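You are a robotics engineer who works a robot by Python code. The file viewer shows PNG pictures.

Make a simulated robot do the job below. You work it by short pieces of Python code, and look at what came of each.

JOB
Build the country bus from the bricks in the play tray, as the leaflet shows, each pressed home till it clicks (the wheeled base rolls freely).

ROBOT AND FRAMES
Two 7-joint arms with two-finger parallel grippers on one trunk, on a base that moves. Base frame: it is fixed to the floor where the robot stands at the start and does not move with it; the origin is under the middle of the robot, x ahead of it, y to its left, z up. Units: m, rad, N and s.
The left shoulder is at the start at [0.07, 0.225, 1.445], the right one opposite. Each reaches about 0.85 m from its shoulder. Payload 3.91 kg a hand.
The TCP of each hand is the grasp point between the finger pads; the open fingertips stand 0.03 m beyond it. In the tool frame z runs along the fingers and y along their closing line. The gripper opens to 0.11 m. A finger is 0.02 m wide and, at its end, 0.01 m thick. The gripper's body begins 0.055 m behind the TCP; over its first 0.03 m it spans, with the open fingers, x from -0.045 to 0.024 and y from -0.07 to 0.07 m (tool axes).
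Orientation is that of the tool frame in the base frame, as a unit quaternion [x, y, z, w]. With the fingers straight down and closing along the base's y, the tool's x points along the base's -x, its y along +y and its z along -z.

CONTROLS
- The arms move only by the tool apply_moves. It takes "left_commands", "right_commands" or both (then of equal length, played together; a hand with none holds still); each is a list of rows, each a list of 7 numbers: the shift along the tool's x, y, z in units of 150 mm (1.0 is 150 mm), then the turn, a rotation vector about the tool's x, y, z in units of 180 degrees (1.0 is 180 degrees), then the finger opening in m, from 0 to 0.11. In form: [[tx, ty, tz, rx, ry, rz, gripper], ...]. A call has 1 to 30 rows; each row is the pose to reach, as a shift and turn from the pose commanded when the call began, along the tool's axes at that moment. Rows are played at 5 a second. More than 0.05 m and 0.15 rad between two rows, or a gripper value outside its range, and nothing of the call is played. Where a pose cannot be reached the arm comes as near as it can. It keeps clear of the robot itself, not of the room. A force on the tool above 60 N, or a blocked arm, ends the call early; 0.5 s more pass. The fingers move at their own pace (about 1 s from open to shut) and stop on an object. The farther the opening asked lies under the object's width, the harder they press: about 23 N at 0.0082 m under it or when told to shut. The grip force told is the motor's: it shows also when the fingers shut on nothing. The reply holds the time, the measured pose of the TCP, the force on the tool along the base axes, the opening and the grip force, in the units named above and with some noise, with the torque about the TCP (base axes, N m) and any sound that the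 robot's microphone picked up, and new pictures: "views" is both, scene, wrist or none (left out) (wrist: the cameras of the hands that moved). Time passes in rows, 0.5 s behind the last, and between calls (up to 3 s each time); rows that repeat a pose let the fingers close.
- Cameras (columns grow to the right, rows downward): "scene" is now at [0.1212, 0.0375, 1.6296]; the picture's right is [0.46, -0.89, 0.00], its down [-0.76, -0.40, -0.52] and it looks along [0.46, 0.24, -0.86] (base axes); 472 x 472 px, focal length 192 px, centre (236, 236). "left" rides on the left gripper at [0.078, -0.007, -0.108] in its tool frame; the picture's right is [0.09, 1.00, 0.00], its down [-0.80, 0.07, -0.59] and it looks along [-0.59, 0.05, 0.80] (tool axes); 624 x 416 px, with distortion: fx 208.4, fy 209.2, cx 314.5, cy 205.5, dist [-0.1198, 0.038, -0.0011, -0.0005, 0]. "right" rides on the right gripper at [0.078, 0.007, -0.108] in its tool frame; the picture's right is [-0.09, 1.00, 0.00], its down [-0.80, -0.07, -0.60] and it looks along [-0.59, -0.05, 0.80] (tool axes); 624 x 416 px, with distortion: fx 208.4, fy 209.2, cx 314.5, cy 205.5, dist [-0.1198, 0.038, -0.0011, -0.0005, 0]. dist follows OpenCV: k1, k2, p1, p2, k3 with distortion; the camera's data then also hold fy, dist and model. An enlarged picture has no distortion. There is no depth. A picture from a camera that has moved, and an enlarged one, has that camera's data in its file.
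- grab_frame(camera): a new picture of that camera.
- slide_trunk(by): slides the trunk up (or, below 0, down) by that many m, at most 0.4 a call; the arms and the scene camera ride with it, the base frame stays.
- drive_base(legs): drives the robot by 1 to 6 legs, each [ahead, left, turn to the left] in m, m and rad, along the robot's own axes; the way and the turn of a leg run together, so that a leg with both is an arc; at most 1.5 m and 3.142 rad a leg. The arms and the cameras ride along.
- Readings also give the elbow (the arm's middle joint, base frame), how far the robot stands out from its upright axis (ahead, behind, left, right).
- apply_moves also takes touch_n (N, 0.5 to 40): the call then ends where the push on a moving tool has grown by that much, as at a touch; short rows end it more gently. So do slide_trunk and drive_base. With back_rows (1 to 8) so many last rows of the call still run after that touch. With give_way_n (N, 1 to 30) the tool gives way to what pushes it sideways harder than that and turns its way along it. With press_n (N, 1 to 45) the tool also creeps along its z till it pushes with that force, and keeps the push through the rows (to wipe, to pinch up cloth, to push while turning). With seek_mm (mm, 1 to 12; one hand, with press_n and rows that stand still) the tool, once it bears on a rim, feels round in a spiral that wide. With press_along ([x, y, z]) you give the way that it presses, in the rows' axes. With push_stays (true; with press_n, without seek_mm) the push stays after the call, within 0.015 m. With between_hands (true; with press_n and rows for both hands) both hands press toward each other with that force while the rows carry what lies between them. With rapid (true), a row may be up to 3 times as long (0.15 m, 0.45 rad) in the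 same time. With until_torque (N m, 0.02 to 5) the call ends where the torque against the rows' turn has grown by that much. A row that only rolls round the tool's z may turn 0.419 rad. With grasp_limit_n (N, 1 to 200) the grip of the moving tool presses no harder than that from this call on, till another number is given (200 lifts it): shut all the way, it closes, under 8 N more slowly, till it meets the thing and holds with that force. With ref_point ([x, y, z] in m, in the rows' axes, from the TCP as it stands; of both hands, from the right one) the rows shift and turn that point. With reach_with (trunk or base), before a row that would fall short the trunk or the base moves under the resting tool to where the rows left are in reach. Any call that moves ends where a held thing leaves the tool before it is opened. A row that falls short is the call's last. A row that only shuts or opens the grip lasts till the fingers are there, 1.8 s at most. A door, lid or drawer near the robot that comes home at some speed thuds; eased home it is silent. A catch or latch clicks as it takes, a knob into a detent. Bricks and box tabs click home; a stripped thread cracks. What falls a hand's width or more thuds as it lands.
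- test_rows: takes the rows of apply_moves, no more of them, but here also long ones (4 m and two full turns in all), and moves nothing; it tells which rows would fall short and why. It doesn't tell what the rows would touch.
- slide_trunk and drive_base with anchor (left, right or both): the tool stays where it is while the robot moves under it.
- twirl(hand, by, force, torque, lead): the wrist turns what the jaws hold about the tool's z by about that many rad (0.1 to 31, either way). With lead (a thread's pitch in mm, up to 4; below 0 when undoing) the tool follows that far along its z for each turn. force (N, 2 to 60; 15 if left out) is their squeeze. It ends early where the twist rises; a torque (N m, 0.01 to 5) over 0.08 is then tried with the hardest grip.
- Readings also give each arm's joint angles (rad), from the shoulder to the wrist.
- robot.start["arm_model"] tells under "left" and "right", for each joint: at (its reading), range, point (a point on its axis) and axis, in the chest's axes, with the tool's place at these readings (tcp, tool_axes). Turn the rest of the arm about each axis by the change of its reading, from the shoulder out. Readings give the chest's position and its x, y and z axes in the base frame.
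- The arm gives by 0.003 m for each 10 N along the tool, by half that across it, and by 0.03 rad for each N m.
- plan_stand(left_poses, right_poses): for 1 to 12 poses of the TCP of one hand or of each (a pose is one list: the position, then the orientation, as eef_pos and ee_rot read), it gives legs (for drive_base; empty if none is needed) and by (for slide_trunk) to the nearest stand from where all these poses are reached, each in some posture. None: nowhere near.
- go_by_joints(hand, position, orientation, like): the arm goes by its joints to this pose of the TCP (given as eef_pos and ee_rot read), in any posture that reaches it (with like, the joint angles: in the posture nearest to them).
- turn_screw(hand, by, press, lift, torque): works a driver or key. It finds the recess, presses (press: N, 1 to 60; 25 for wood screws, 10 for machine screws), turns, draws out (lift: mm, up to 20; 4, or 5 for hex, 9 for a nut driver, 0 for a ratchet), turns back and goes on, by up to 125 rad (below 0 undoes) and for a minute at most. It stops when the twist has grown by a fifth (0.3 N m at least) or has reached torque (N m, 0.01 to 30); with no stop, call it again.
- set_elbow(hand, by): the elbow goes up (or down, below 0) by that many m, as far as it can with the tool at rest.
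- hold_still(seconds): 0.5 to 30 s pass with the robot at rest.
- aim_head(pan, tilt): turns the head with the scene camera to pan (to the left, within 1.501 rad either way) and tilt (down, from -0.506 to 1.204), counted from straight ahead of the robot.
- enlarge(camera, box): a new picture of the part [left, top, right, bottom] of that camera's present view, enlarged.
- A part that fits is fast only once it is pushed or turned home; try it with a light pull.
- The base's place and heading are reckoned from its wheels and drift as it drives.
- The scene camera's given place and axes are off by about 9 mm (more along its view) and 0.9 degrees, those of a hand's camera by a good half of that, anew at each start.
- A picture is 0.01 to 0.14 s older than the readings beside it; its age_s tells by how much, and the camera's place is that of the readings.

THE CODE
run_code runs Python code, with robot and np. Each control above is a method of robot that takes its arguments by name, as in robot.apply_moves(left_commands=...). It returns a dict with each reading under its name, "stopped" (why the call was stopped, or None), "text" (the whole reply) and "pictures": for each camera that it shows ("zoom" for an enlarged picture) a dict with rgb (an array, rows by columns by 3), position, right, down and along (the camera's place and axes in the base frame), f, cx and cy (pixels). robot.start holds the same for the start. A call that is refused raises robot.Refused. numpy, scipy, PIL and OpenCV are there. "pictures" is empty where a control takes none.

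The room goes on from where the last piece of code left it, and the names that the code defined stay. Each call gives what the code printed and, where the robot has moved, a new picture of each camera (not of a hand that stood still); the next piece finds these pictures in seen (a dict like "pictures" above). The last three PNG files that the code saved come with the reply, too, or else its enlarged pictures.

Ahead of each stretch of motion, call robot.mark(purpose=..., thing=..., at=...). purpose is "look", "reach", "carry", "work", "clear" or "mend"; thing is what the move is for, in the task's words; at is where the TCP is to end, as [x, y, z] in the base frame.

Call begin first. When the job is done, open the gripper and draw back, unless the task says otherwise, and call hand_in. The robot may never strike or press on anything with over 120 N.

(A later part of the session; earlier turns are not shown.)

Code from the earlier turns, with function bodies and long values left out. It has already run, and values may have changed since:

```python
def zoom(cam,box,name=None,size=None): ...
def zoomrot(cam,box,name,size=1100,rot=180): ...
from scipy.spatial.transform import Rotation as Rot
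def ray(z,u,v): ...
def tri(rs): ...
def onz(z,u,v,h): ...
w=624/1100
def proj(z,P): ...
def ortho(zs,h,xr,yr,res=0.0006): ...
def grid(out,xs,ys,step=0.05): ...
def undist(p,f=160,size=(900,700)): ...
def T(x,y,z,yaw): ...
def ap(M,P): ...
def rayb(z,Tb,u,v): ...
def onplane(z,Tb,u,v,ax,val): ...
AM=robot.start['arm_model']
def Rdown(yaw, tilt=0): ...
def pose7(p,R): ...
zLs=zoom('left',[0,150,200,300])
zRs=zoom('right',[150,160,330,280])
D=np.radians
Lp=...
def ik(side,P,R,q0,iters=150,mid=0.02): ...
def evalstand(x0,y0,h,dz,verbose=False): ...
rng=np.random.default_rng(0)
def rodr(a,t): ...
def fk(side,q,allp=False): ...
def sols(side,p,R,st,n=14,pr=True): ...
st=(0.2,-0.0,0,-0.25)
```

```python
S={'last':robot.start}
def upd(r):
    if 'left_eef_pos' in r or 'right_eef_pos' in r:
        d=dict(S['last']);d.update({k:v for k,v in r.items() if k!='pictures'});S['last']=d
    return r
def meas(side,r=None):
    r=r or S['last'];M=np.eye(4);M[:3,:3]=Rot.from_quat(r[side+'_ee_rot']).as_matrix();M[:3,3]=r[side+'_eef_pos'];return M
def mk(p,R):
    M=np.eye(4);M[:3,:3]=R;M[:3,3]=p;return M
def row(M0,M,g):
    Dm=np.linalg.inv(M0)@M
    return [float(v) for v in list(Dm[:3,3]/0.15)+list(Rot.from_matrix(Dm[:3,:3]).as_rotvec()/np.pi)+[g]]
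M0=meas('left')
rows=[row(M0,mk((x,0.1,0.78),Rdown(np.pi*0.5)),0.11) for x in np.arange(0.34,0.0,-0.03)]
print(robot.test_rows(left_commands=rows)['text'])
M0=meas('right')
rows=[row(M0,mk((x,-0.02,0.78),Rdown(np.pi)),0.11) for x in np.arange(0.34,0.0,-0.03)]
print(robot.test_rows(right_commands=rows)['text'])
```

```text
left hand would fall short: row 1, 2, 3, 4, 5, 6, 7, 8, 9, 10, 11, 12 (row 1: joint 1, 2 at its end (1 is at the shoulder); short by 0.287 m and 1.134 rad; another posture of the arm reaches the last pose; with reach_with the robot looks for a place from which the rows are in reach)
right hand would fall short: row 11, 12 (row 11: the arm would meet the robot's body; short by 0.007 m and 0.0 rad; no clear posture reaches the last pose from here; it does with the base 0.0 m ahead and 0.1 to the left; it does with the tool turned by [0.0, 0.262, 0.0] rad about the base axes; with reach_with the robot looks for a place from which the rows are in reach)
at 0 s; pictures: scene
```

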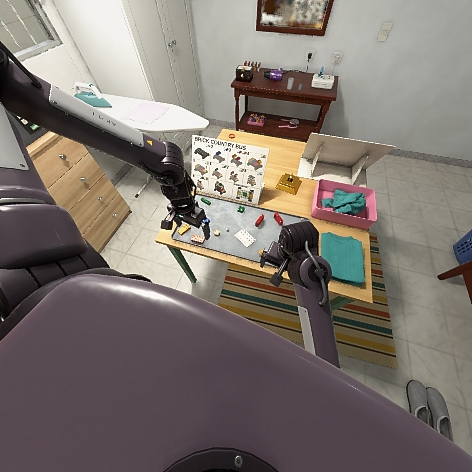

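```python
from scipy.spatial.transform import Slerp
BY=0.08
jobs=[('blue',(0.581,0.478),170,-0.016,93),('amber',(0.478,0.535),75,-0.048,93),('red',(0.59,0.56),143,0.016,93),('slope',(0.53,0.11),31,0.048,93),
('lamp1',(0.583,0.328),183,0.056,183),('lamp2',(0.817,0.005),183,0.056,183),('g14',(0.693,0.533),173,-0.024,93),('w1',(0.70,0.2),83,-0.056,93),('w2',(0.755,0.118),145,0.024,93),('w2b',(0.755,0.118),-35,0.024,93),('w1b',(0.70,0.2),-97,0.024,93),('g22',(0.735,0.327),180,0,93)]
def evalstand(st,verbose=False):
    C=T(st[0],st[1],1.445+st[3],st[2]);Ci=np.linalg.inv(C);lo,hi=np.array(AM['left']['range']).T;res=[]
    q,e,pts=ik('left',ap(Ci,(0.625,BY,0.95))[0],Ci[:3,:3]@Rdown(D(93)),[1.9,0.26,-2.0,1.8,-1.15,0.3,1.5],40)
    for nm,p,a,s,a2 in jobs:
        qq=q.copy();mm=9;ee=0
        for t,z_ in ((0,0.85),(0,0.98),(0.5,0.98),(1,0.95),(1,0.822)):
            P=np.r_[np.array([0.625,BY+s])*(1-t)+np.array(p)*t,z_]
            qq,e,pts=ik('left',ap(Ci,P)[0],Ci[:3,:3]@Rdown(D(a2*(1-t)+a*t)),qq,28)
            mm=min(mm,np.minimum(qq-lo,hi-qq).min());ee=max(ee,e)
            if verbose and t in(0,1) and z_<0.9: print(nm,t,qq.round(2),round(e,3),ap(C,pts[3])[0].round(2))
        res.append(mm if ee<0.002 else -ee)
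    return np.array(res)
import time;t0=time.time()
for st in [(0.25,0,0,-0.2),(0.25,0,0,-0.12),(0.3,0,0,-0.12),(0.3,0.05,0,-0.15),(0.3,-0.05,0,-0.12),(0.25,0.08,-0.3,-0.15),(0.25,0.0,-0.3,-0.15),(0.22,0.05,-0.35,-0.18)]:
    print(st,evalstand(st).round(2))
print(time.time()-t0)
```

```text
(0.25, 0, 0, -0.2) [-0.01 -0.   -0.01  0.1  -0.01 -0.01  0.08  0.24  0.21  0.21  0.21  0.14]
(0.25, 0, 0, -0.12) [0.19 0.18 0.18 0.21 0.07 0.07 0.2  0.22 0.21 0.21 0.21 0.21]
(0.3, 0, 0, -0.12) [ 0.17  0.05  0.16  0.13 -0.01 -0.01  0.19  0.22  0.2   0.2   0.2   0.2 ]
(0.3, 0.05, 0, -0.15) [ 0.12 -0.03  0.11  0.15 -0.06 -0.06  0.17  0.24  0.23  0.23  0.23  0.21]
(0.3, -0.05, 0, -0.12) [0.16 0.12 0.16 0.07 0.1  0.1  0.17 0.2  0.17 0.17 0.17 0.18]
(0.25, 0.08, -0.3, -0.15) [ 0.07 -0.05  0.04  0.13 -0.07 -0.07  0.08  0.21  0.18  0.18  0.18  0.14]
(0.25, 0.0, -0.3, -0.15) [ 0.06 -0.01  0.08 -0.01 -0.01 -0.01  0.05  0.16  0.11  0.11  0.11  0.08]
(0.22, 0.05, -0.35, -0.18) [-0.03 -0.03 -0.01  0.04 -0.04 -0.04 -0.02  0.16  0.12  0.12  0.12  0.06]
15.943788290023804
at 0 s; pictures: none, as the robot has not moved
```

```python
for st in [(0.25,0,0,-0.08),(0.28,0,0,-0.06),(0.3,-0.03,0,-0.05),(0.28,-0.05,0,-0.08),(0.3,0,0.15,-0.05),(0.3,-0.05,0.15,-0.08)]:
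    print(st,evalstand(st).round(2))
st=(0.28,-0.03,0,-0.08)
evalstand(st,True)
for t in (-30,-60):
    sols('right',(0.63,0.0,0.82),Rdown(D(93),D(t)),st)
```

```text
(0.25, 0, 0, -0.08) [ 0.22  0.22  0.22  0.23  0.11 -0.15  0.22  0.21  0.22  0.22  0.22  0.22]
(0.28, 0, 0, -0.06) [0.22 0.21 0.22 0.23 0.11 0.   0.21 0.21 0.22 0.22 0.22 0.22]
(0.3, -0.03, 0, -0.05) [0.21 0.2  0.22 0.24 0.14 0.13 0.21 0.2  0.22 0.22 0.22 0.22]
(0.28, -0.05, 0, -0.08) [0.2  0.2  0.2  0.21 0.13 0.13 0.2  0.2  0.2  0.2  0.2  0.2 ]
(0.3, 0, 0.15, -0.05) [ 0.22  0.2   0.23  0.24  0.11 -0.15  0.21  0.2   0.23  0.23  0.23  0.22]
(0.3, -0.05, 0.15, -0.08) [0.22 0.21 0.22 0.22 0.12 0.06 0.22 0.21 0.22 0.22 0.22 0.22]
blue 0 [ 1.19  0.48 -1.99  1.7  -1.01 -0.4   1.23] 0.0 [0.6  0.31 1.26]
blue 1 [ 0.92  1.36 -1.85  1.45 -0.65 -0.03  1.49] 0.0 [0.41 0.48 1.31]
amber 0 [ 1.19  0.37 -1.99  1.65 -1.03 -0.39  1.29] 0.0 [0.61 0.28 1.25]
amber 1 [ 0.92  1.55 -2.07  1.49 -0.43  0.06 -0.28] 0.0 [0.36 0.49 1.34]
red 0 [ 1.19  0.58 -2.    1.74 -0.98 -0.41  1.16] 0.0 [0.59 0.34 1.26]
red 1 [ 0.91  1.31 -1.84  1.14 -0.66  0.18  0.87] 0.0 [0.42 0.48 1.3 ]
slope 0 [ 1.19  0.68 -2.01  1.77 -0.95 -0.41  1.08] 0.0 [0.57 0.37 1.27]
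slope 1 [ 0.97  0.7  -1.98  1.89 -0.89 -0.66  0.02] 0.0 [0.54 0.37 1.22]
lamp1 0 [ 1.05  0.75 -1.81  1.76 -1.03 -0.48  2.55] 0.0 [0.55 0.38 1.25]
lamp1 1 [ 0.83  1.24 -1.72  1.74 -0.75 -0.35  1.99] 0.0 [0.43 0.47 1.29]
lamp2 0 [ 1.05  0.75 -1.81  1.76 -1.03 -0.48  2.55] 0.0 [0.55 0.38 1.25]
lamp2 1 [ 1.07 -0.11 -1.74  0.42 -1.08 -0.11  2.18] 0.0 [0.6  0.14 1.22]
g14 0 [ 1.19  0.45 -1.99  1.69 -1.01 -0.4   1.25] 0.0 [0.6  0.31 1.26]
g14 1 [ 0.98  1.02 -1.77  0.82 -0.84  0.22  1.36] 0.0 [0.49 0.44 1.27]
w1 0 [ 1.19  0.35 -1.99  1.63 -1.04 -0.39  1.31] 0.0 [0.61 0.28 1.25]
w1 1 [ 1.12  0.73 -1.89  1.46 -0.91 -0.26  0.57] 0.0 [0.56 0.38 1.26]
w2 0 [ 1.19  0.6  -2.    1.75 -0.97 -0.41  1.14] 0.0 [0.58 0.35 1.26]
w2 1 [ 1.12  0.43 -1.83  1.18 -1.   -0.21  1.7 ] 0.0 [0.6  0.3  1.24]
w2b 0 [ 1.19  0.6  -2.    1.75 -0.97 -0.41  1.14] 0.0 [0.58 0.35 1.26]
w2b 1 [ 1.21  0.4  -1.99  1.2  -0.93 -0.12 -1.35] 0.0 [0.61 0.29 1.26]
w1b 0 [ 1.19  0.6  -2.    1.75 -0.97 -0.41  1.14] 0.0 [0.58 0.35 1.26]
w1b 1 [ 1.26  0.68 -2.11  1.48 -0.81 -0.17 -2.46] 0.0 [0.58 0.37 1.28]
g22 0 [ 1.19  0.53 -2.    1.72 -0.99 -0.41  1.19] 0.0 [0.59 0.33 1.26]
g22 1 [ 1.04  0.88 -1.73  1.22 -0.92 -0.12  1.9 ] 0.0 [0.52 0.41 1.26]
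right (0.63, 0.0, 0.82) (0.28, -0.03, 0, -0.08)
    [ 0.95  0.44 -1.87  1.5  -0.53 -0.16 -2.35] 0.65 [ 0.57 -0.37  1.2 ]
    [-0.2  -0.32 -0.02  1.48 -0.71 -1.25  2.16] 0.09 [ 0.31 -0.16  1.08]
right (0.63, 0.0, 0.82) (0.28, -0.03, 0, -0.08)
    [ 0.87  0.51 -2.02  1.33  0.02  0.41 -2.43] 0.55 [ 0.55 -0.39  1.18]
    [ 0.07  0.12 -0.29  1.11 -1.22 -0.27  2.75] 0.25 [ 0.39 -0.29  1.07]
at 0 s; pictures: none, as the robot has not moved
```

```python
def interp(Ma,Mb,t):
    r=Rot.from_matrix(Ma[:3,:3].T@Mb[:3,:3]).as_rotvec()
    return mk(Ma[:3,3]*(1-t)+Mb[:3,3]*t,Ma[:3,:3]@Rot.from_rotvec(r*t).as_matrix())
def holdpose(axle,head,tilt,back=0.0):
    R=Rdown(head,-tilt);return mk(np.array(axle)-R[:,2]*(0.02+back),R)
off=np.array([0.28,-0.04,-0.08])
def sh(M): M=M.copy();M[:3,3]-=off;return M
Hh=holdpose((0.627,-0.047,0.807),D(93.7),D(40),0.07);H1=holdpose((0.627,-0.047,0.807),D(93.7),D(40));H2=holdpose((0.622,0.033,0.807),D(93.7),D(62))
M0=meas('right')
print(robot.test_rows(right_commands=[row(M0,sh(M),0.11) for M in (Hh,H1,H2)])['text'])
Lh=mk((0.581,0.478,0.89),Rdown(D(170)))
C=T(0.28,-0.04,1.365,0);Ci=np.linalg.inv(C)
qL,e,pts=ik('left',ap(Ci,Lh[:3,3])[0],Lh[:3,:3],[1.2,1.2,-1.95,1.6,-0.7,0,1.5],40);print(qL,e,ap(C,pts[3]))
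q0=np.array(AM['left']['at'])
for t in np.linspace(0,1,6):
    P,RR=fk('left',q0*(1-t)+qL*t);print(P+[0,0,1.445],RR[:,2])
q=np.array(AM['right']['at'])
for Ma,Mb in ((mk(M0[:3,3]+off,M0[:3,:3]),Hh),(Hh,H1),(H1,H2)):
    for t in (0.25,0.5,0.75,1):
        M=Ci@interp(Ma,Mb,t);q,e,pts=ik('right',M[:3,3],M[:3,:3],q,30)
    print(q,e,ap(C,pts[3]))
```

```text
right hand would fall short: row 1, 2, 3 (row 1: the arm would meet the robot's body; short by 0.082 m and 0.873 rad; another posture of the arm reaches the last pose; with reach_with the robot looks for a place from which the rows are in reach)
[ 0.9962  1.5343 -1.7368  1.6073 -0.8344 -0.0426  1.4542] 2.6317788008511046e-16 [[0.3697 0.4816 1.347 ]]
[0.3746 0.3385 1.0953] [ 0.0049  0.0026 -1.    ]
[0.3709 0.4621 1.1168] [ 0.0851  0.1046 -0.9909]
[0.3343 0.5349 1.1041] [ 0.0988  0.1227 -0.9875]
[0.3008 0.5546 1.0602] [ 0.0803  0.0762 -0.9939]
[0.2895 0.5389 1.008 ] [ 0.0449  0.0149 -0.9989]
[0.301 0.518 0.97 ] [ 0. -0. -1.]
[-0.0645 -0.4014  0.1082  1.6091  1.3316 -1.8136  0.0475] 0.04229178833754357 [[ 0.3485 -0.1518  1.0875]]
[-0.0067 -0.4014  0.3522  1.5262  1.1307 -1.5431  0.0371] 0.2462537625382924 [[ 0.3634 -0.1562  1.0863]]
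[ 0.3041 -0.4014  0.8057  1.1604  1.4661 -1.6718 -0.5689] 0.2979657321574021 [[ 0.444  -0.1631  1.1008]]
at 0 s; pictures: scene
```

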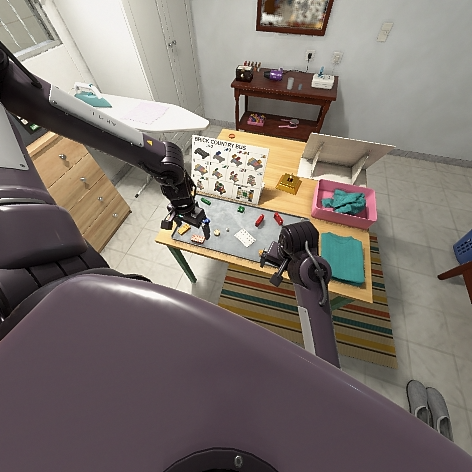

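```python
M=Ci@Hh
qR,e,pts=ik('right',M[:3,3],M[:3,:3],[0.95,0.44,-1.87,1.5,-0.45,0.0,-2.35],40);print(qR,e,ap(C,pts[3]))
q0=np.array(AM['right']['at'])
for t in np.linspace(0,1,9):
    P,RR,pts,_=fk('right',q0*(1-t)+qR*t,True);print(P+[0,0,1.445],RR[:,2],RR[:,0],pts[3]+[0,0,1.445])
q=qR
for Ma,Mb in ((Hh,H1),(H1,H2)):
    for t in (0.5,1):
        M=Ci@interp(Ma,Mb,t);q,e,pts=ik('right',M[:3,3],M[:3,:3],q,30)
    print(q,e,ap(C,pts[3]))
print(sh(Hh))
```

```text
[ 1.0044  0.8347 -1.8481  1.7422 -0.4697  0.0723 -2.5013] 3.192593365405522e-16 [[ 0.525  -0.4767  1.2449]]
[0.3689 0.0058 1.0899] [ 0.0051  0.0026 -1.    ] [-1.     -0.0002 -0.0051] [ 0.0931 -0.1861  1.1485]
[0.4086 0.0424 1.0965] [ 0.2885  0.066  -0.9552] [-0.7782 -0.5651 -0.2741] [ 0.1273 -0.2186  1.1509]
[0.4294 0.0773 1.0981] [ 0.4717  0.1849 -0.8621] [-0.2277 -0.9191 -0.3217] [ 0.16   -0.2515  1.1606]
[0.4331 0.1026 1.0881] [ 0.5426  0.3293 -0.7728] [ 0.3827 -0.9159 -0.1216] [ 0.1896 -0.2846  1.1771]
[0.4247 0.1105 1.0651] [ 0.5147  0.465  -0.7204] [ 0.7937 -0.5762  0.1952] [ 0.2145 -0.3173  1.1998]
[0.4096 0.0963 1.0327] [ 0.4156  0.5656 -0.7123] [ 0.8836 -0.0655  0.4636] [ 0.2335 -0.3494  1.2274]
[0.3917 0.059  0.9984] [ 0.2746  0.621  -0.7342] [0.6871 0.4075 0.6016] [ 0.2453 -0.3803  1.2586]
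[0.3722 0.0028 0.9707] [ 0.1159  0.6389 -0.7606] [0.3304 0.6973 0.6361] [ 0.2492 -0.4096  1.2917]
[ 0.3507 -0.0647  0.9559] [-0.0415  0.6415 -0.7661] [-0.0494  0.7645  0.6428] [ 0.245  -0.4367  1.3249]
[ 0.9125  0.6347 -1.8732  1.5432 -0.3845  0.0552 -2.5094] 3.0337834493258677e-16 [[ 0.5425 -0.4297  1.2059]]
[ 0.7822  0.4607 -1.9022  1.2785 -0.0592  0.4213 -2.5047] 4.35069820501298e-16 [[ 0.5369 -0.3835  1.1642]]
[[-0.0494  0.9979 -0.0415  0.3507]
 [ 0.7644  0.0645  0.6414 -0.0647]
 [ 0.6428  0.     -0.766   0.9559]
 [ 0.      0.      0.      1.    ]]
at 0 s; pictures: none, as the robot has not moved
```

```python
def gj(side,M,like):
    p=pose7(M[:3,3],M[:3,:3]);return upd(robot.go_by_joints(hand=side,position=p[:3],orientation=p[3:],like=[float(v) for v in like]))
robot.mark(purpose='reach',thing='blue 2x4 brick',at=[float(v) for v in sh(Lh)[:3,3]])
r=gj('left',sh(Lh),[1.0,1.35,-1.8,1.6,-0.8,-0.04,1.55]);print(r['text'])
robot.mark(purpose='reach',thing='wheeled base',at=[float(v) for v in sh(Hh)[:3,3]])
r=gj('right',sh(Hh),qR);print(r['text'])
zA=zoom('scene',[250,205,330,285],'a.png',1000)
zB=zoom('scene',[165,190,235,260],'b.png',1000)
```

```text
time: 4.5
left_eef_pos: [0.3016, 0.5182, 0.9702]
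left_ee_rot: [0.088, 0.996, -0.001, 0.001]
left_ft_force: [-0.5, -0.2, -0.1]
left_torque: [0.01, 0.02, 0.02]
left_finger_gap: 0.11
left_gripper_force: 0.0
left_joint angles: [0.623, 1.559, -1.36, 1.648, -0.834, -0.061, 1.457]
left_elbow: [0.0879, 0.5227, 1.4303]
right_eef_pos: [0.3747, 0.0094, 1.0874]
right_ee_rot: [0.0, 1.0, -0.001, -0.002]
right_ft_force: [-0.4, 0.4, 0.0]
right_torque: [0.0, -0.02, -0.01]
right_finger_gap: 0.11
right_gripper_force: 0.0
right_joint angles: [0.035, -0.099, -0.59, 1.909, -0.155, -1.998, 0.735]
right_elbow: [0.0951, -0.1843, 1.1494]
trunk travel left (down, up): [-0.94, 0.0]
robot x, y, heading: [0.0013, -0.002, -0.001]
stands out: [0.428, 0.265, 0.589, 0.282]
chest position: [0.0038, 0.0029, 1.4448]
chest axes: [[1.0, 0.0, -0.0025], [0.0, 1.0, -0.0025], [0.0025, 0.0025, 1.0]]
head pan, tilt: [0.483, 1.025]
time: 9.3
left_eef_pos: [0.3005, 0.5175, 0.9703]
left_ee_rot: [0.088, 0.996, -0.001, 0.001]
left_ft_force: [-0.4, 0.6, 0.4]
left_torque: [0.0, -0.01, 0.0]
left_finger_gap: 0.11
left_gripper_force: 0.1
left_joint angles: [0.621, 1.56, -1.363, 1.644, -0.827, -0.058, 1.454]
left_elbow: [0.0876, 0.5241, 1.4289]
right_eef_pos: [0.3494, -0.0655, 0.9559]
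right_ee_rot: [0.642, 0.686, 0.233, -0.251]
right_ft_force: [-0.1, -0.1, 0.4]
right_torque: [-0.02, 0.0, 0.0]
right_finger_gap: 0.11
right_gripper_force: 0.1
right_joint angles: [0.976, 0.859, -1.819, 1.763, -0.48, 0.061, -2.524]
right_elbow: [0.2424, -0.436, 1.3219]
trunk travel left (down, up): [-0.94, 0.0]
robot x, y, heading: [0.0013, -0.002, -0.001]
stands out: [0.424, 0.265, 0.589, 0.512]
chest position: [0.003, 0.0022, 1.446]
chest axes: [[1.0, 0.0, -0.0028], [0.0, 1.0, -0.0011], [0.0028, 0.0011, 1.0]]
head pan, tilt: [0.483, 1.025]
at 9 s; pictures: scene, right, left, a.png, b.png
```

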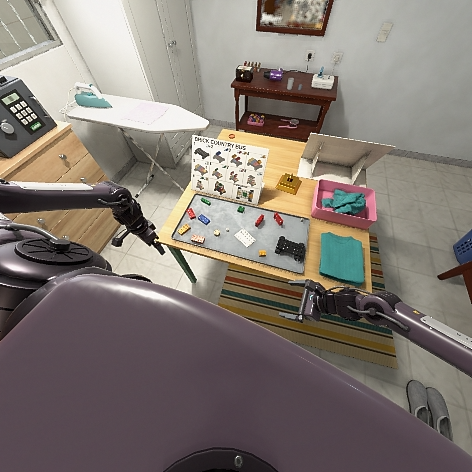

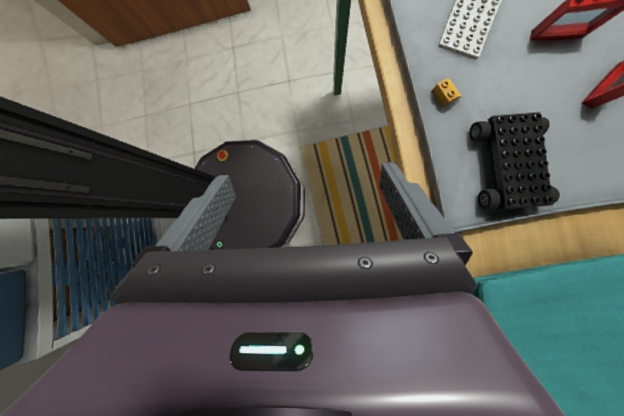

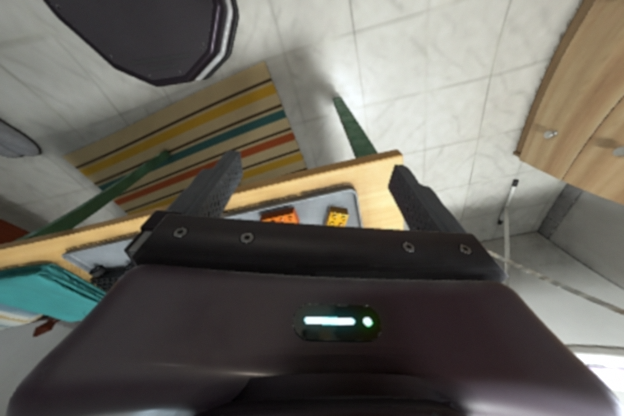

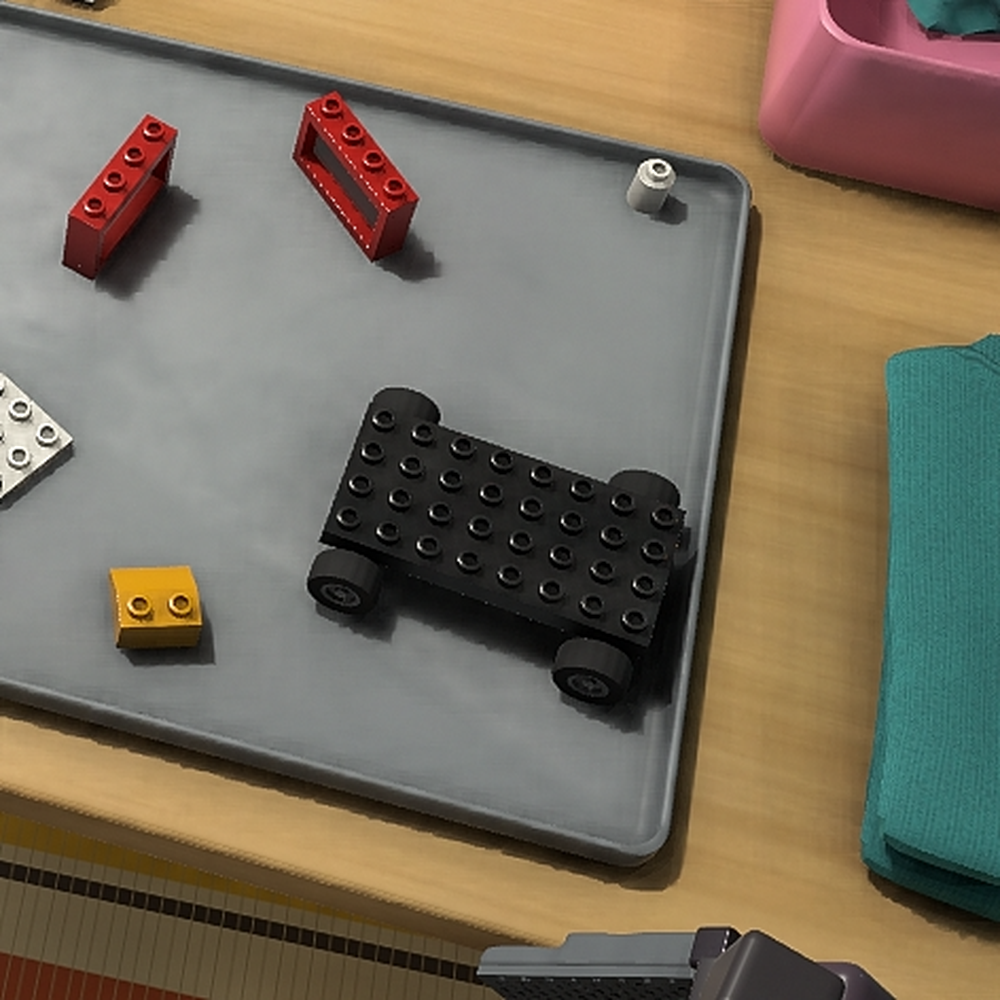

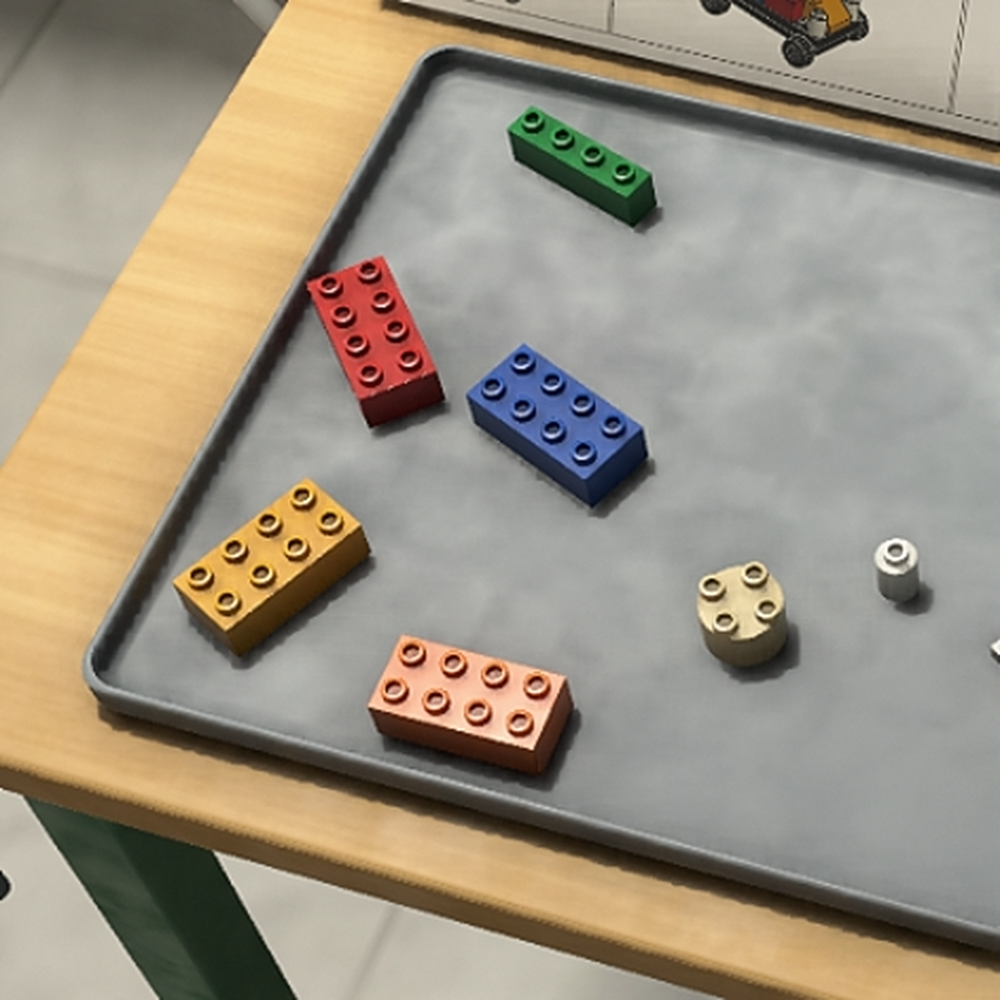

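```python
lib=r'''
import numpy as np, cv2
from PIL import Image
from scipy.spatial.transform import Rotation as Rot
from scipy.optimize import least_squares, minimize
from scipy.ndimage import map_coordinates, gaussian_filter
DIM=dict(p=0.016,h=0.0192,gap=0.0002,ro=0.0047,ri=0.0029,sh=0.0036)
def seg(a,b,ds=0.0012,trim=0.001):
    a=np.array(a,float);b=np.array(b,float);L=np.linalg.norm(b-a);t=(b-a)/L
    s=np.linspace(trim,L-trim,max(2,int(L/ds)));return np.c_[a+s[:,None]*t,np.tile(t,(len(s),1))]
def circ(c,r,n=18):
    a=np.arange(n)*2*np.pi/n
    return np.c_[c[0]+r*np.cos(a),c[1]+r*np.sin(a),np.full(n,c[2]),-np.sin(a),np.cos(a),np.zeros(n)]
def boxpl(lo,hi):
    return np.array([[1,0,0,hi[0]],[-1,0,0,-lo[0]],[0,1,0,hi[1]],[0,-1,0,-lo[1]],[0,0,1,hi[2]],[0,0,-1,-lo[2]]],float)
def cylpl(c,r,z0,z1,n=12):
    a=np.arange(n)*2*np.pi/n
    return np.r_[np.c_[np.cos(a),np.sin(a),np.zeros(n),r*0.98+np.cos(a)*c[0]+np.sin(a)*c[1]],[[0,0,1,z1],[0,0,-1,-z0]]]
def part(kind):
    d=DIM;p=d['p'];g=d['gap']
    nx,ny,h={'2x4':(2,4,d['h']),'1x4':(1,4,d['h']),'win':(1,4,2*d['h']),'2x2':(2,2,d['h']),'r2':(2,2,d['h']),'r1':(1,1,d['h']),'slope':(2,2,d['h']),'plate':(6,4,d['h']/3),'base':(8,4,0.0)}[kind]
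    a=nx*p/2-g;b=ny*p/2-g;E=[];K=[];occ=[]
    def add(e,k): E.append(e);K.append(np.full(len(e),k))
    st=[((i-(nx-1)/2)*p,(j-(ny-1)/2)*p) for i in range(nx) for j in range(ny) if not(kind=='slope' and i==1)]
    for x,y in st:
        add(circ((x,y,h+d['sh']),d['ro']),0);add(circ((x,y,h+d['sh']),d['ri'],14),1);occ.append(cylpl((x,y),d['ro'],h,h+d['sh'],8))
    if kind in('r1','r2'):
        n=40 if kind=='r1' else 72
        add(circ((0,0,h),a,n),2);add(circ((0,0,0),a,n),3);occ.append(cylpl((0,0),a,0,h,24))
    elif kind=='slope':
        lip=d.get('lip',0.0036)
        for s in(-b,b):
            add(seg((-a,s,h),(0,s,h)),2);add(seg((0,s,h),(a,s,lip)),2);add(seg((-a,s,0),(a,s,0)),3);add(seg((-a,s,0),(-a,s,h)),4)
        add(seg((-a,-b,h),(-a,b,h)),2);add(seg((0,-b,h),(0,b,h)),2);add(seg((a,-b,lip),(a,b,lip)),2)
        add(seg((a,-b,0),(a,b,0)),3);add(seg((-a,-b,0),(-a,b,0)),3)
        n=np.array([h-lip,0,a]);n/=np.linalg.norm(n)
        occ.append(np.r_[boxpl((-a,-b,0),(a,b,h)),[[n[0],0,n[2],n[2]*h]]])
    else:
        c=[(-a,-b),(a,-b),(a,b),(-a,b)]
        for i in range(4):
            u,v=c[i],c[(i+1)%4]
            add(seg(u+(h,),v+(h,)),2)
            if kind!='base':
                add(seg(u+(0,),v+(0,)),3);add(seg(u+(0,),u+(h,)),4)
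        occ.append(boxpl((-a,-b,0 if kind!='base' else -0.0064),(a,b,h)))
    return dict(kind=kind,E=np.vstack(E),K=np.concatenate(K),occ=occ,h=h,studs=np.array(st),a=a,b=b,rnd=kind in('r1','r2'))
def ap(M,P): return np.atleast_2d(P)@M[:3,:3].T+M[:3,3]
def camT(z):
    M=np.eye(4);R=np.c_[z['right'],z['down'],z['along']];U,_,V=np.linalg.svd(R);M[:3,:3]=U@V;M[:3,3]=z['position'];return M
def X6(v):
    M=np.eye(4);M[:3,:3]=Rot.from_rotvec(v[3:6]).as_matrix();M[:3,3]=v[:3];return M
def pc(z,Pc): return np.c_[z['cx']+z['f']*Pc[:,0]/Pc[:,2],z['cy']+z['f']*Pc[:,1]/Pc[:,2]]
def hidden(Pc,occs,eps=0.0005):
    # Pc points in camera frame; occs list of (planes, T_cam_obj)
    hid=np.zeros(len(Pc),bool)
    for pls,M in occs:
        Mi=np.linalg.inv(M);P=ap(Mi,Pc);o=Mi[:3,3];d=o-P;L=np.linalg.norm(d,axis=1);d=d/L[:,None]
        for pl in pls:
            den=d@pl[:,:3].T;num=pl[:,3]-0.00005-P@pl[:,:3].T
            with np.errstate(divide='ignore',invalid='ignore'): t=num/den
            t1=np.where(den>0,t,np.inf).min(1);t0=np.where(den<0,t,-np.inf).max(1)
            hid|=(np.minimum(t1,L)-np.maximum(t0,0))>eps
    return hid
def edges_for(m,Mc):
    E=m['E'];K=m['K']
    if m['rnd']:
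        o=np.linalg.inv(Mc)[:3,3];th=np.arctan2(o[1],o[0]);dd=np.hypot(o[0],o[1])
        if dd>m['a']*1.1:
            al=np.arccos(m['a']/dd)
            for s in(-1,1):
                x,y=m['a']*np.cos(th+s*al),m['a']*np.sin(th+s*al);e=seg((x,y,0),(x,y,m['h']),0.0008);E=np.r_[E,e];K=np.r_[K,np.full(len(e),4)]
    return E,K
def vis(z,m,Mc,occs=(),kinds=None,margin=8):
    E,K=edges_for(m,Mc)
    if kinds is not None:
        s=np.isin(K,kinds);E=E[s];K=K[s]
    Pc=ap(Mc,E[:,:3]);uv=pc(z,Pc);H,W=z['rgb'].shape[:2]
    ok=(Pc[:,2]>0.02)&(uv[:,0]>margin)&(uv[:,0]<W-margin)&(uv[:,1]>margin)&(uv[:,1]<H-margin)
    E=E[ok];K=K[ok]
    if len(E)==0: return E,K
    ok=~hidden(ap(Mc,E[:,:3]),[(m['occ'],Mc)]+list(occs))
    return E[ok],K[ok]
def uvn(z,E,Mc):
    uv=pc(z,ap(Mc,E[:,:3]));t=pc(z,ap(Mc,E[:,:3]+1e-4*E[:,3:]))-uv;t/=np.linalg.norm(t,axis=1)[:,None]+1e-12
    return uv,np.c_[-t[:,1],t[:,0]]
def grads(z,sig):
    c=z.setdefault('_g',{})
    if sig not in c:
        I=np.sqrt(z['rgb'].astype(np.float32)/255+0.01)
        I=cv2.GaussianBlur(I,(0,0),sig)
        c[sig]=np.dstack([cv2.Sobel(I,cv2.CV_32F,1,0,ksize=1),cv2.Sobel(I,cv2.CV_32F,0,1,ksize=1)])*sig
    return c[sig]
def samp(G,uv):
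    u=np.clip(uv[...,0]-0.5,0,G.shape[1]-1.001);v=np.clip(uv[...,1]-0.5,0,G.shape[0]-1.001)
    i=v.astype(int);j=u.astype(int);a=(v-i)[...,None];b=(u-j)[...,None]
    return G[i,j]*(1-a)*(1-b)+G[i+1,j]*a*(1-b)+G[i,j+1]*(1-a)*b+G[i+1,j+1]*a*b
def resp(z,uv,n,sig):
    g=samp(grads(z,sig),uv);return np.linalg.norm(g[...,:3]*n[...,0:1]+g[...,3:]*n[...,1:2],axis=-1)
def score(z,E,Mc,sig):
    if len(E)==0: return 0.
    uv,n=uvn(z,E,Mc);return np.sqrt(resp(z,uv,n,sig)+1e-4).sum()
def match(z,E,Mc,rng,sig=1.0):
    uv,n=uvn(z,E,Mc);s=np.arange(-rng,rng+0.01,0.5)
    r=resp(z,uv[:,None]+s[None,:,None]*n[:,None],n[:,None],sig)
    pk=np.zeros_like(r);pk[:,1:-1]=np.where((r[:,1:-1]>=r[:,:-2])&(r[:,1:-1]>r[:,2:]),r[:,1:-1],0)
    i=(pk*np.exp(-0.5*(s/(rng*0.6))**2)).argmax(1);a=np.arange(len(i));ok=pk[a,i]>0.006;i=np.clip(i,1,len(s)-2)
    den=r[a,i-1]-2*r[a,i]+r[a,i+1];dl=np.where(den<0,0.5*(r[a,i-1]-r[a,i+1])/np.minimum(den,-1e-9),0)
    off=s[i]+0.5*np.clip(dl,-1,1)
    return (uv+off[:,None]*n),n,ok,np.minimum(r[a,i]/0.04,1)**0.5
def draw(z,items,scale=2,gain=1.0):
    im=z['rgb'] if gain==1 else (255*(z['rgb']/255.)**(1/gain)).astype(np.uint8)
    im=cv2.resize(im,None,fx=scale,fy=scale,interpolation=cv2.INTER_CUBIC)
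    for E,Mc,col in items:
        if len(E):
            for u,v in pc(z,ap(Mc,E[:,:3]))*scale-0.5: cv2.circle(im,(int(round(u*8)),int(round(v*8))),7,col,-1,cv2.LINE_AA,3)
    return im
'''
open('vlib.py','w').write(lib);exec(lib)
def fitfloor(z,Tc,m,x0,span=0.006,aspan=0.15,occs=(),freez=False,n=5):
    # x0 = x,y,z,yaw in the base frame
    Ci_=np.linalg.inv(Tc);x=np.array(x0,float);pxm=z['f']/ap(Ci_,x[:3])[0,2]/1000
    E,K=vis(z,m,Ci_@T(*x),occs)
    for sp,asp in ((span,aspan),(span/3,aspan/3),(span/8,aspan/8)):
        sig=float(np.clip(round(sp*1000/n*pxm*0.7),1,6))
        c=[x+[a,b,0,t] for a in np.linspace(-sp,sp,2*n+1) for b in np.linspace(-sp,sp,2*n+1) for t in (np.linspace(-asp,asp,5) if asp>0 else [0])]
        x=c[int(np.argmax([score(z,E[::2],Ci_@T(*v),sig) for v in c]))]
        E,K=vis(z,m,Ci_@T(*x),occs)
    for rg in (max(2,0.9*pxm),max(1.5,0.6*pxm),max(1.5,0.5*pxm)):
        q,nn,ok,wt=match(z,E,Ci_@T(*x),rg);x1=x.copy()
        f=lambda v:np.r_[(((pc(z,ap(Ci_@T(*v),E[ok,:3]))-q[ok])*nn[ok]).sum(1))*wt[ok],(v[2]-x0[2])*(1e2 if freez else 1e6),(v[3]-x1[3])*1]
        s=least_squares(f,x,loss='soft_l1',f_scale=0.5,x_scale=[1e-3,1e-3,1e-3,0.03]);x=s.x
    return x,np.median(np.abs(s.fun)),E
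KIND=dict(blue='2x4',red='2x4',amber='2x4',orange='2x4',g14='1x4',tan='r2',lamp1='r1',lamp2='r1',plate='plate',g22='2x2',w1='win',w2='win',slope='slope',base='base')
MOD={k:part(v) for k,v in KIND.items()}
zC=zoom('scene',[222,195,302,275])
ZF=0.785
def cen(z,uvs,h): return np.mean([onz(z,u*0.472,v*0.472,h) for u,v in uvs],0)[:2]
init=dict(blue=(zB,[(521,361),(584,452)],170),red=(zB,[(329,285),(408,359)],143),amber=(zB,[(302,496),(227,601)],75),orange=(zB,[(411,652),(520,720)],190),g14=(zB,[(532,119),(623,171)],173),tan=(zB,[(711,586),(768,609)],132),lamp1=(zB,[(897,549)],0),
 lamp2=(zA,[(658,169)],0),w1=(zA,[(153,127),(94,205)],83),w2=(zA,[(331,104),(395,186)],145),base=(zA,[(383,418),(635,619)],93.7),slope=(zA,[(138,605),(180,602)],31),plate=(zC,[(229+37.5,435),(274+37.5,627)],70),g22=(zC,[(191+37.5,146),(211+37.5,181)],180))
PS={};ov={id(zA):[],id(zB):[],id(zC):[]}
for k,(z,uvs,a) in init.items():
    z0=ZF+(0.031 if k=='base' else 0);c=cen(z,uvs,z0+MOD[k]['h']+DIM['sh'])
    if k=='slope': c=c+0.008*np.array([np.cos(D(a)),np.sin(D(a))])
    x,e,E=fitfloor(z,camT(z),MOD[k],[c[0],c[1],z0,D(a)],0.002,0.08 if k[:4]!='lamp' else 0,n=2)
    PS[k]=x;print(k,x[:3],np.degrees(x[3]).round(1),round(e,2));ov[id(z)].append((E,np.linalg.inv(camT(z))@T(*x),(0,255,255)))
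for z,n_ in ((zA,'a'),(zB,'b'),(zC,'c')): Image.fromarray(draw(z,ov[id(z)],3)).save(n_+'.png')
for r_ in (robot.start,):
  for sd in ('left','right'): print(np.linalg.inv(meas(sd,r_))@camT(r_['pictures'][sd]))
for sd in ('left','right'): print(np.linalg.inv(meas(sd))@camT(seen[sd]))
```

```text
blue [0.579  0.4708 0.785 ] 168.1 0.38
red [0.5799 0.5536 0.785 ] 143.1 0.43
amber [0.4774 0.5279 0.785 ] 74.9 0.42
orange [0.4621 0.4324 0.785 ] 191.3 0.5
g14 [0.6911 0.5309 0.785 ] 171.7 0.42
tan [0.5384 0.3659 0.785 ] 138.0 0.48
lamp1 [0.5813 0.3259 0.785 ] 20.3 0.39
lamp2 [0.8213 0.0042 0.785 ] 6.3 0.21
w1 [0.7039 0.2019 0.785 ] 83.9 0.47
w2 [0.7599 0.1179 0.785 ] 143.1 0.45
base [0.6253 0.0066 0.816 ] 94.6 0.37
slope [0.5424 0.1142 0.785 ] 29.8 0.33
plate [0.5828 0.2273 0.785 ] 69.1 0.38
g22 [0.733  0.3263 0.785 ] 185.2 0.38
[[ 0.0911 -0.8005 -0.5923  0.0775]
 [ 0.9958  0.0752  0.0515 -0.0077]
 [ 0.0034 -0.5946  0.804  -0.1093]
 [ 0.      0.      0.      1.    ]]
[[-0.0889 -0.7989 -0.5949  0.0764]
 [ 0.996  -0.0729 -0.051   0.0071]
 [-0.0026 -0.5971  0.8022 -0.1084]
 [ 0.      0.      0.      1.    ]]
[[ 0.0902 -0.802  -0.5905  0.0777]
 [ 0.9959  0.0722  0.0541 -0.0075]
 [-0.0008 -0.593   0.8052 -0.1078]
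 [ 0.      0.      0.      1.    ]]
[[-0.0879 -0.8012 -0.5919  0.0788]
 [ 0.9961 -0.0712 -0.0515  0.0077]
 [-0.0009 -0.5942  0.8043 -0.1074]
 [ 0.      0.      0.      1.    ]]
at 9 s; pictures: a.png, b.png, c.png
```

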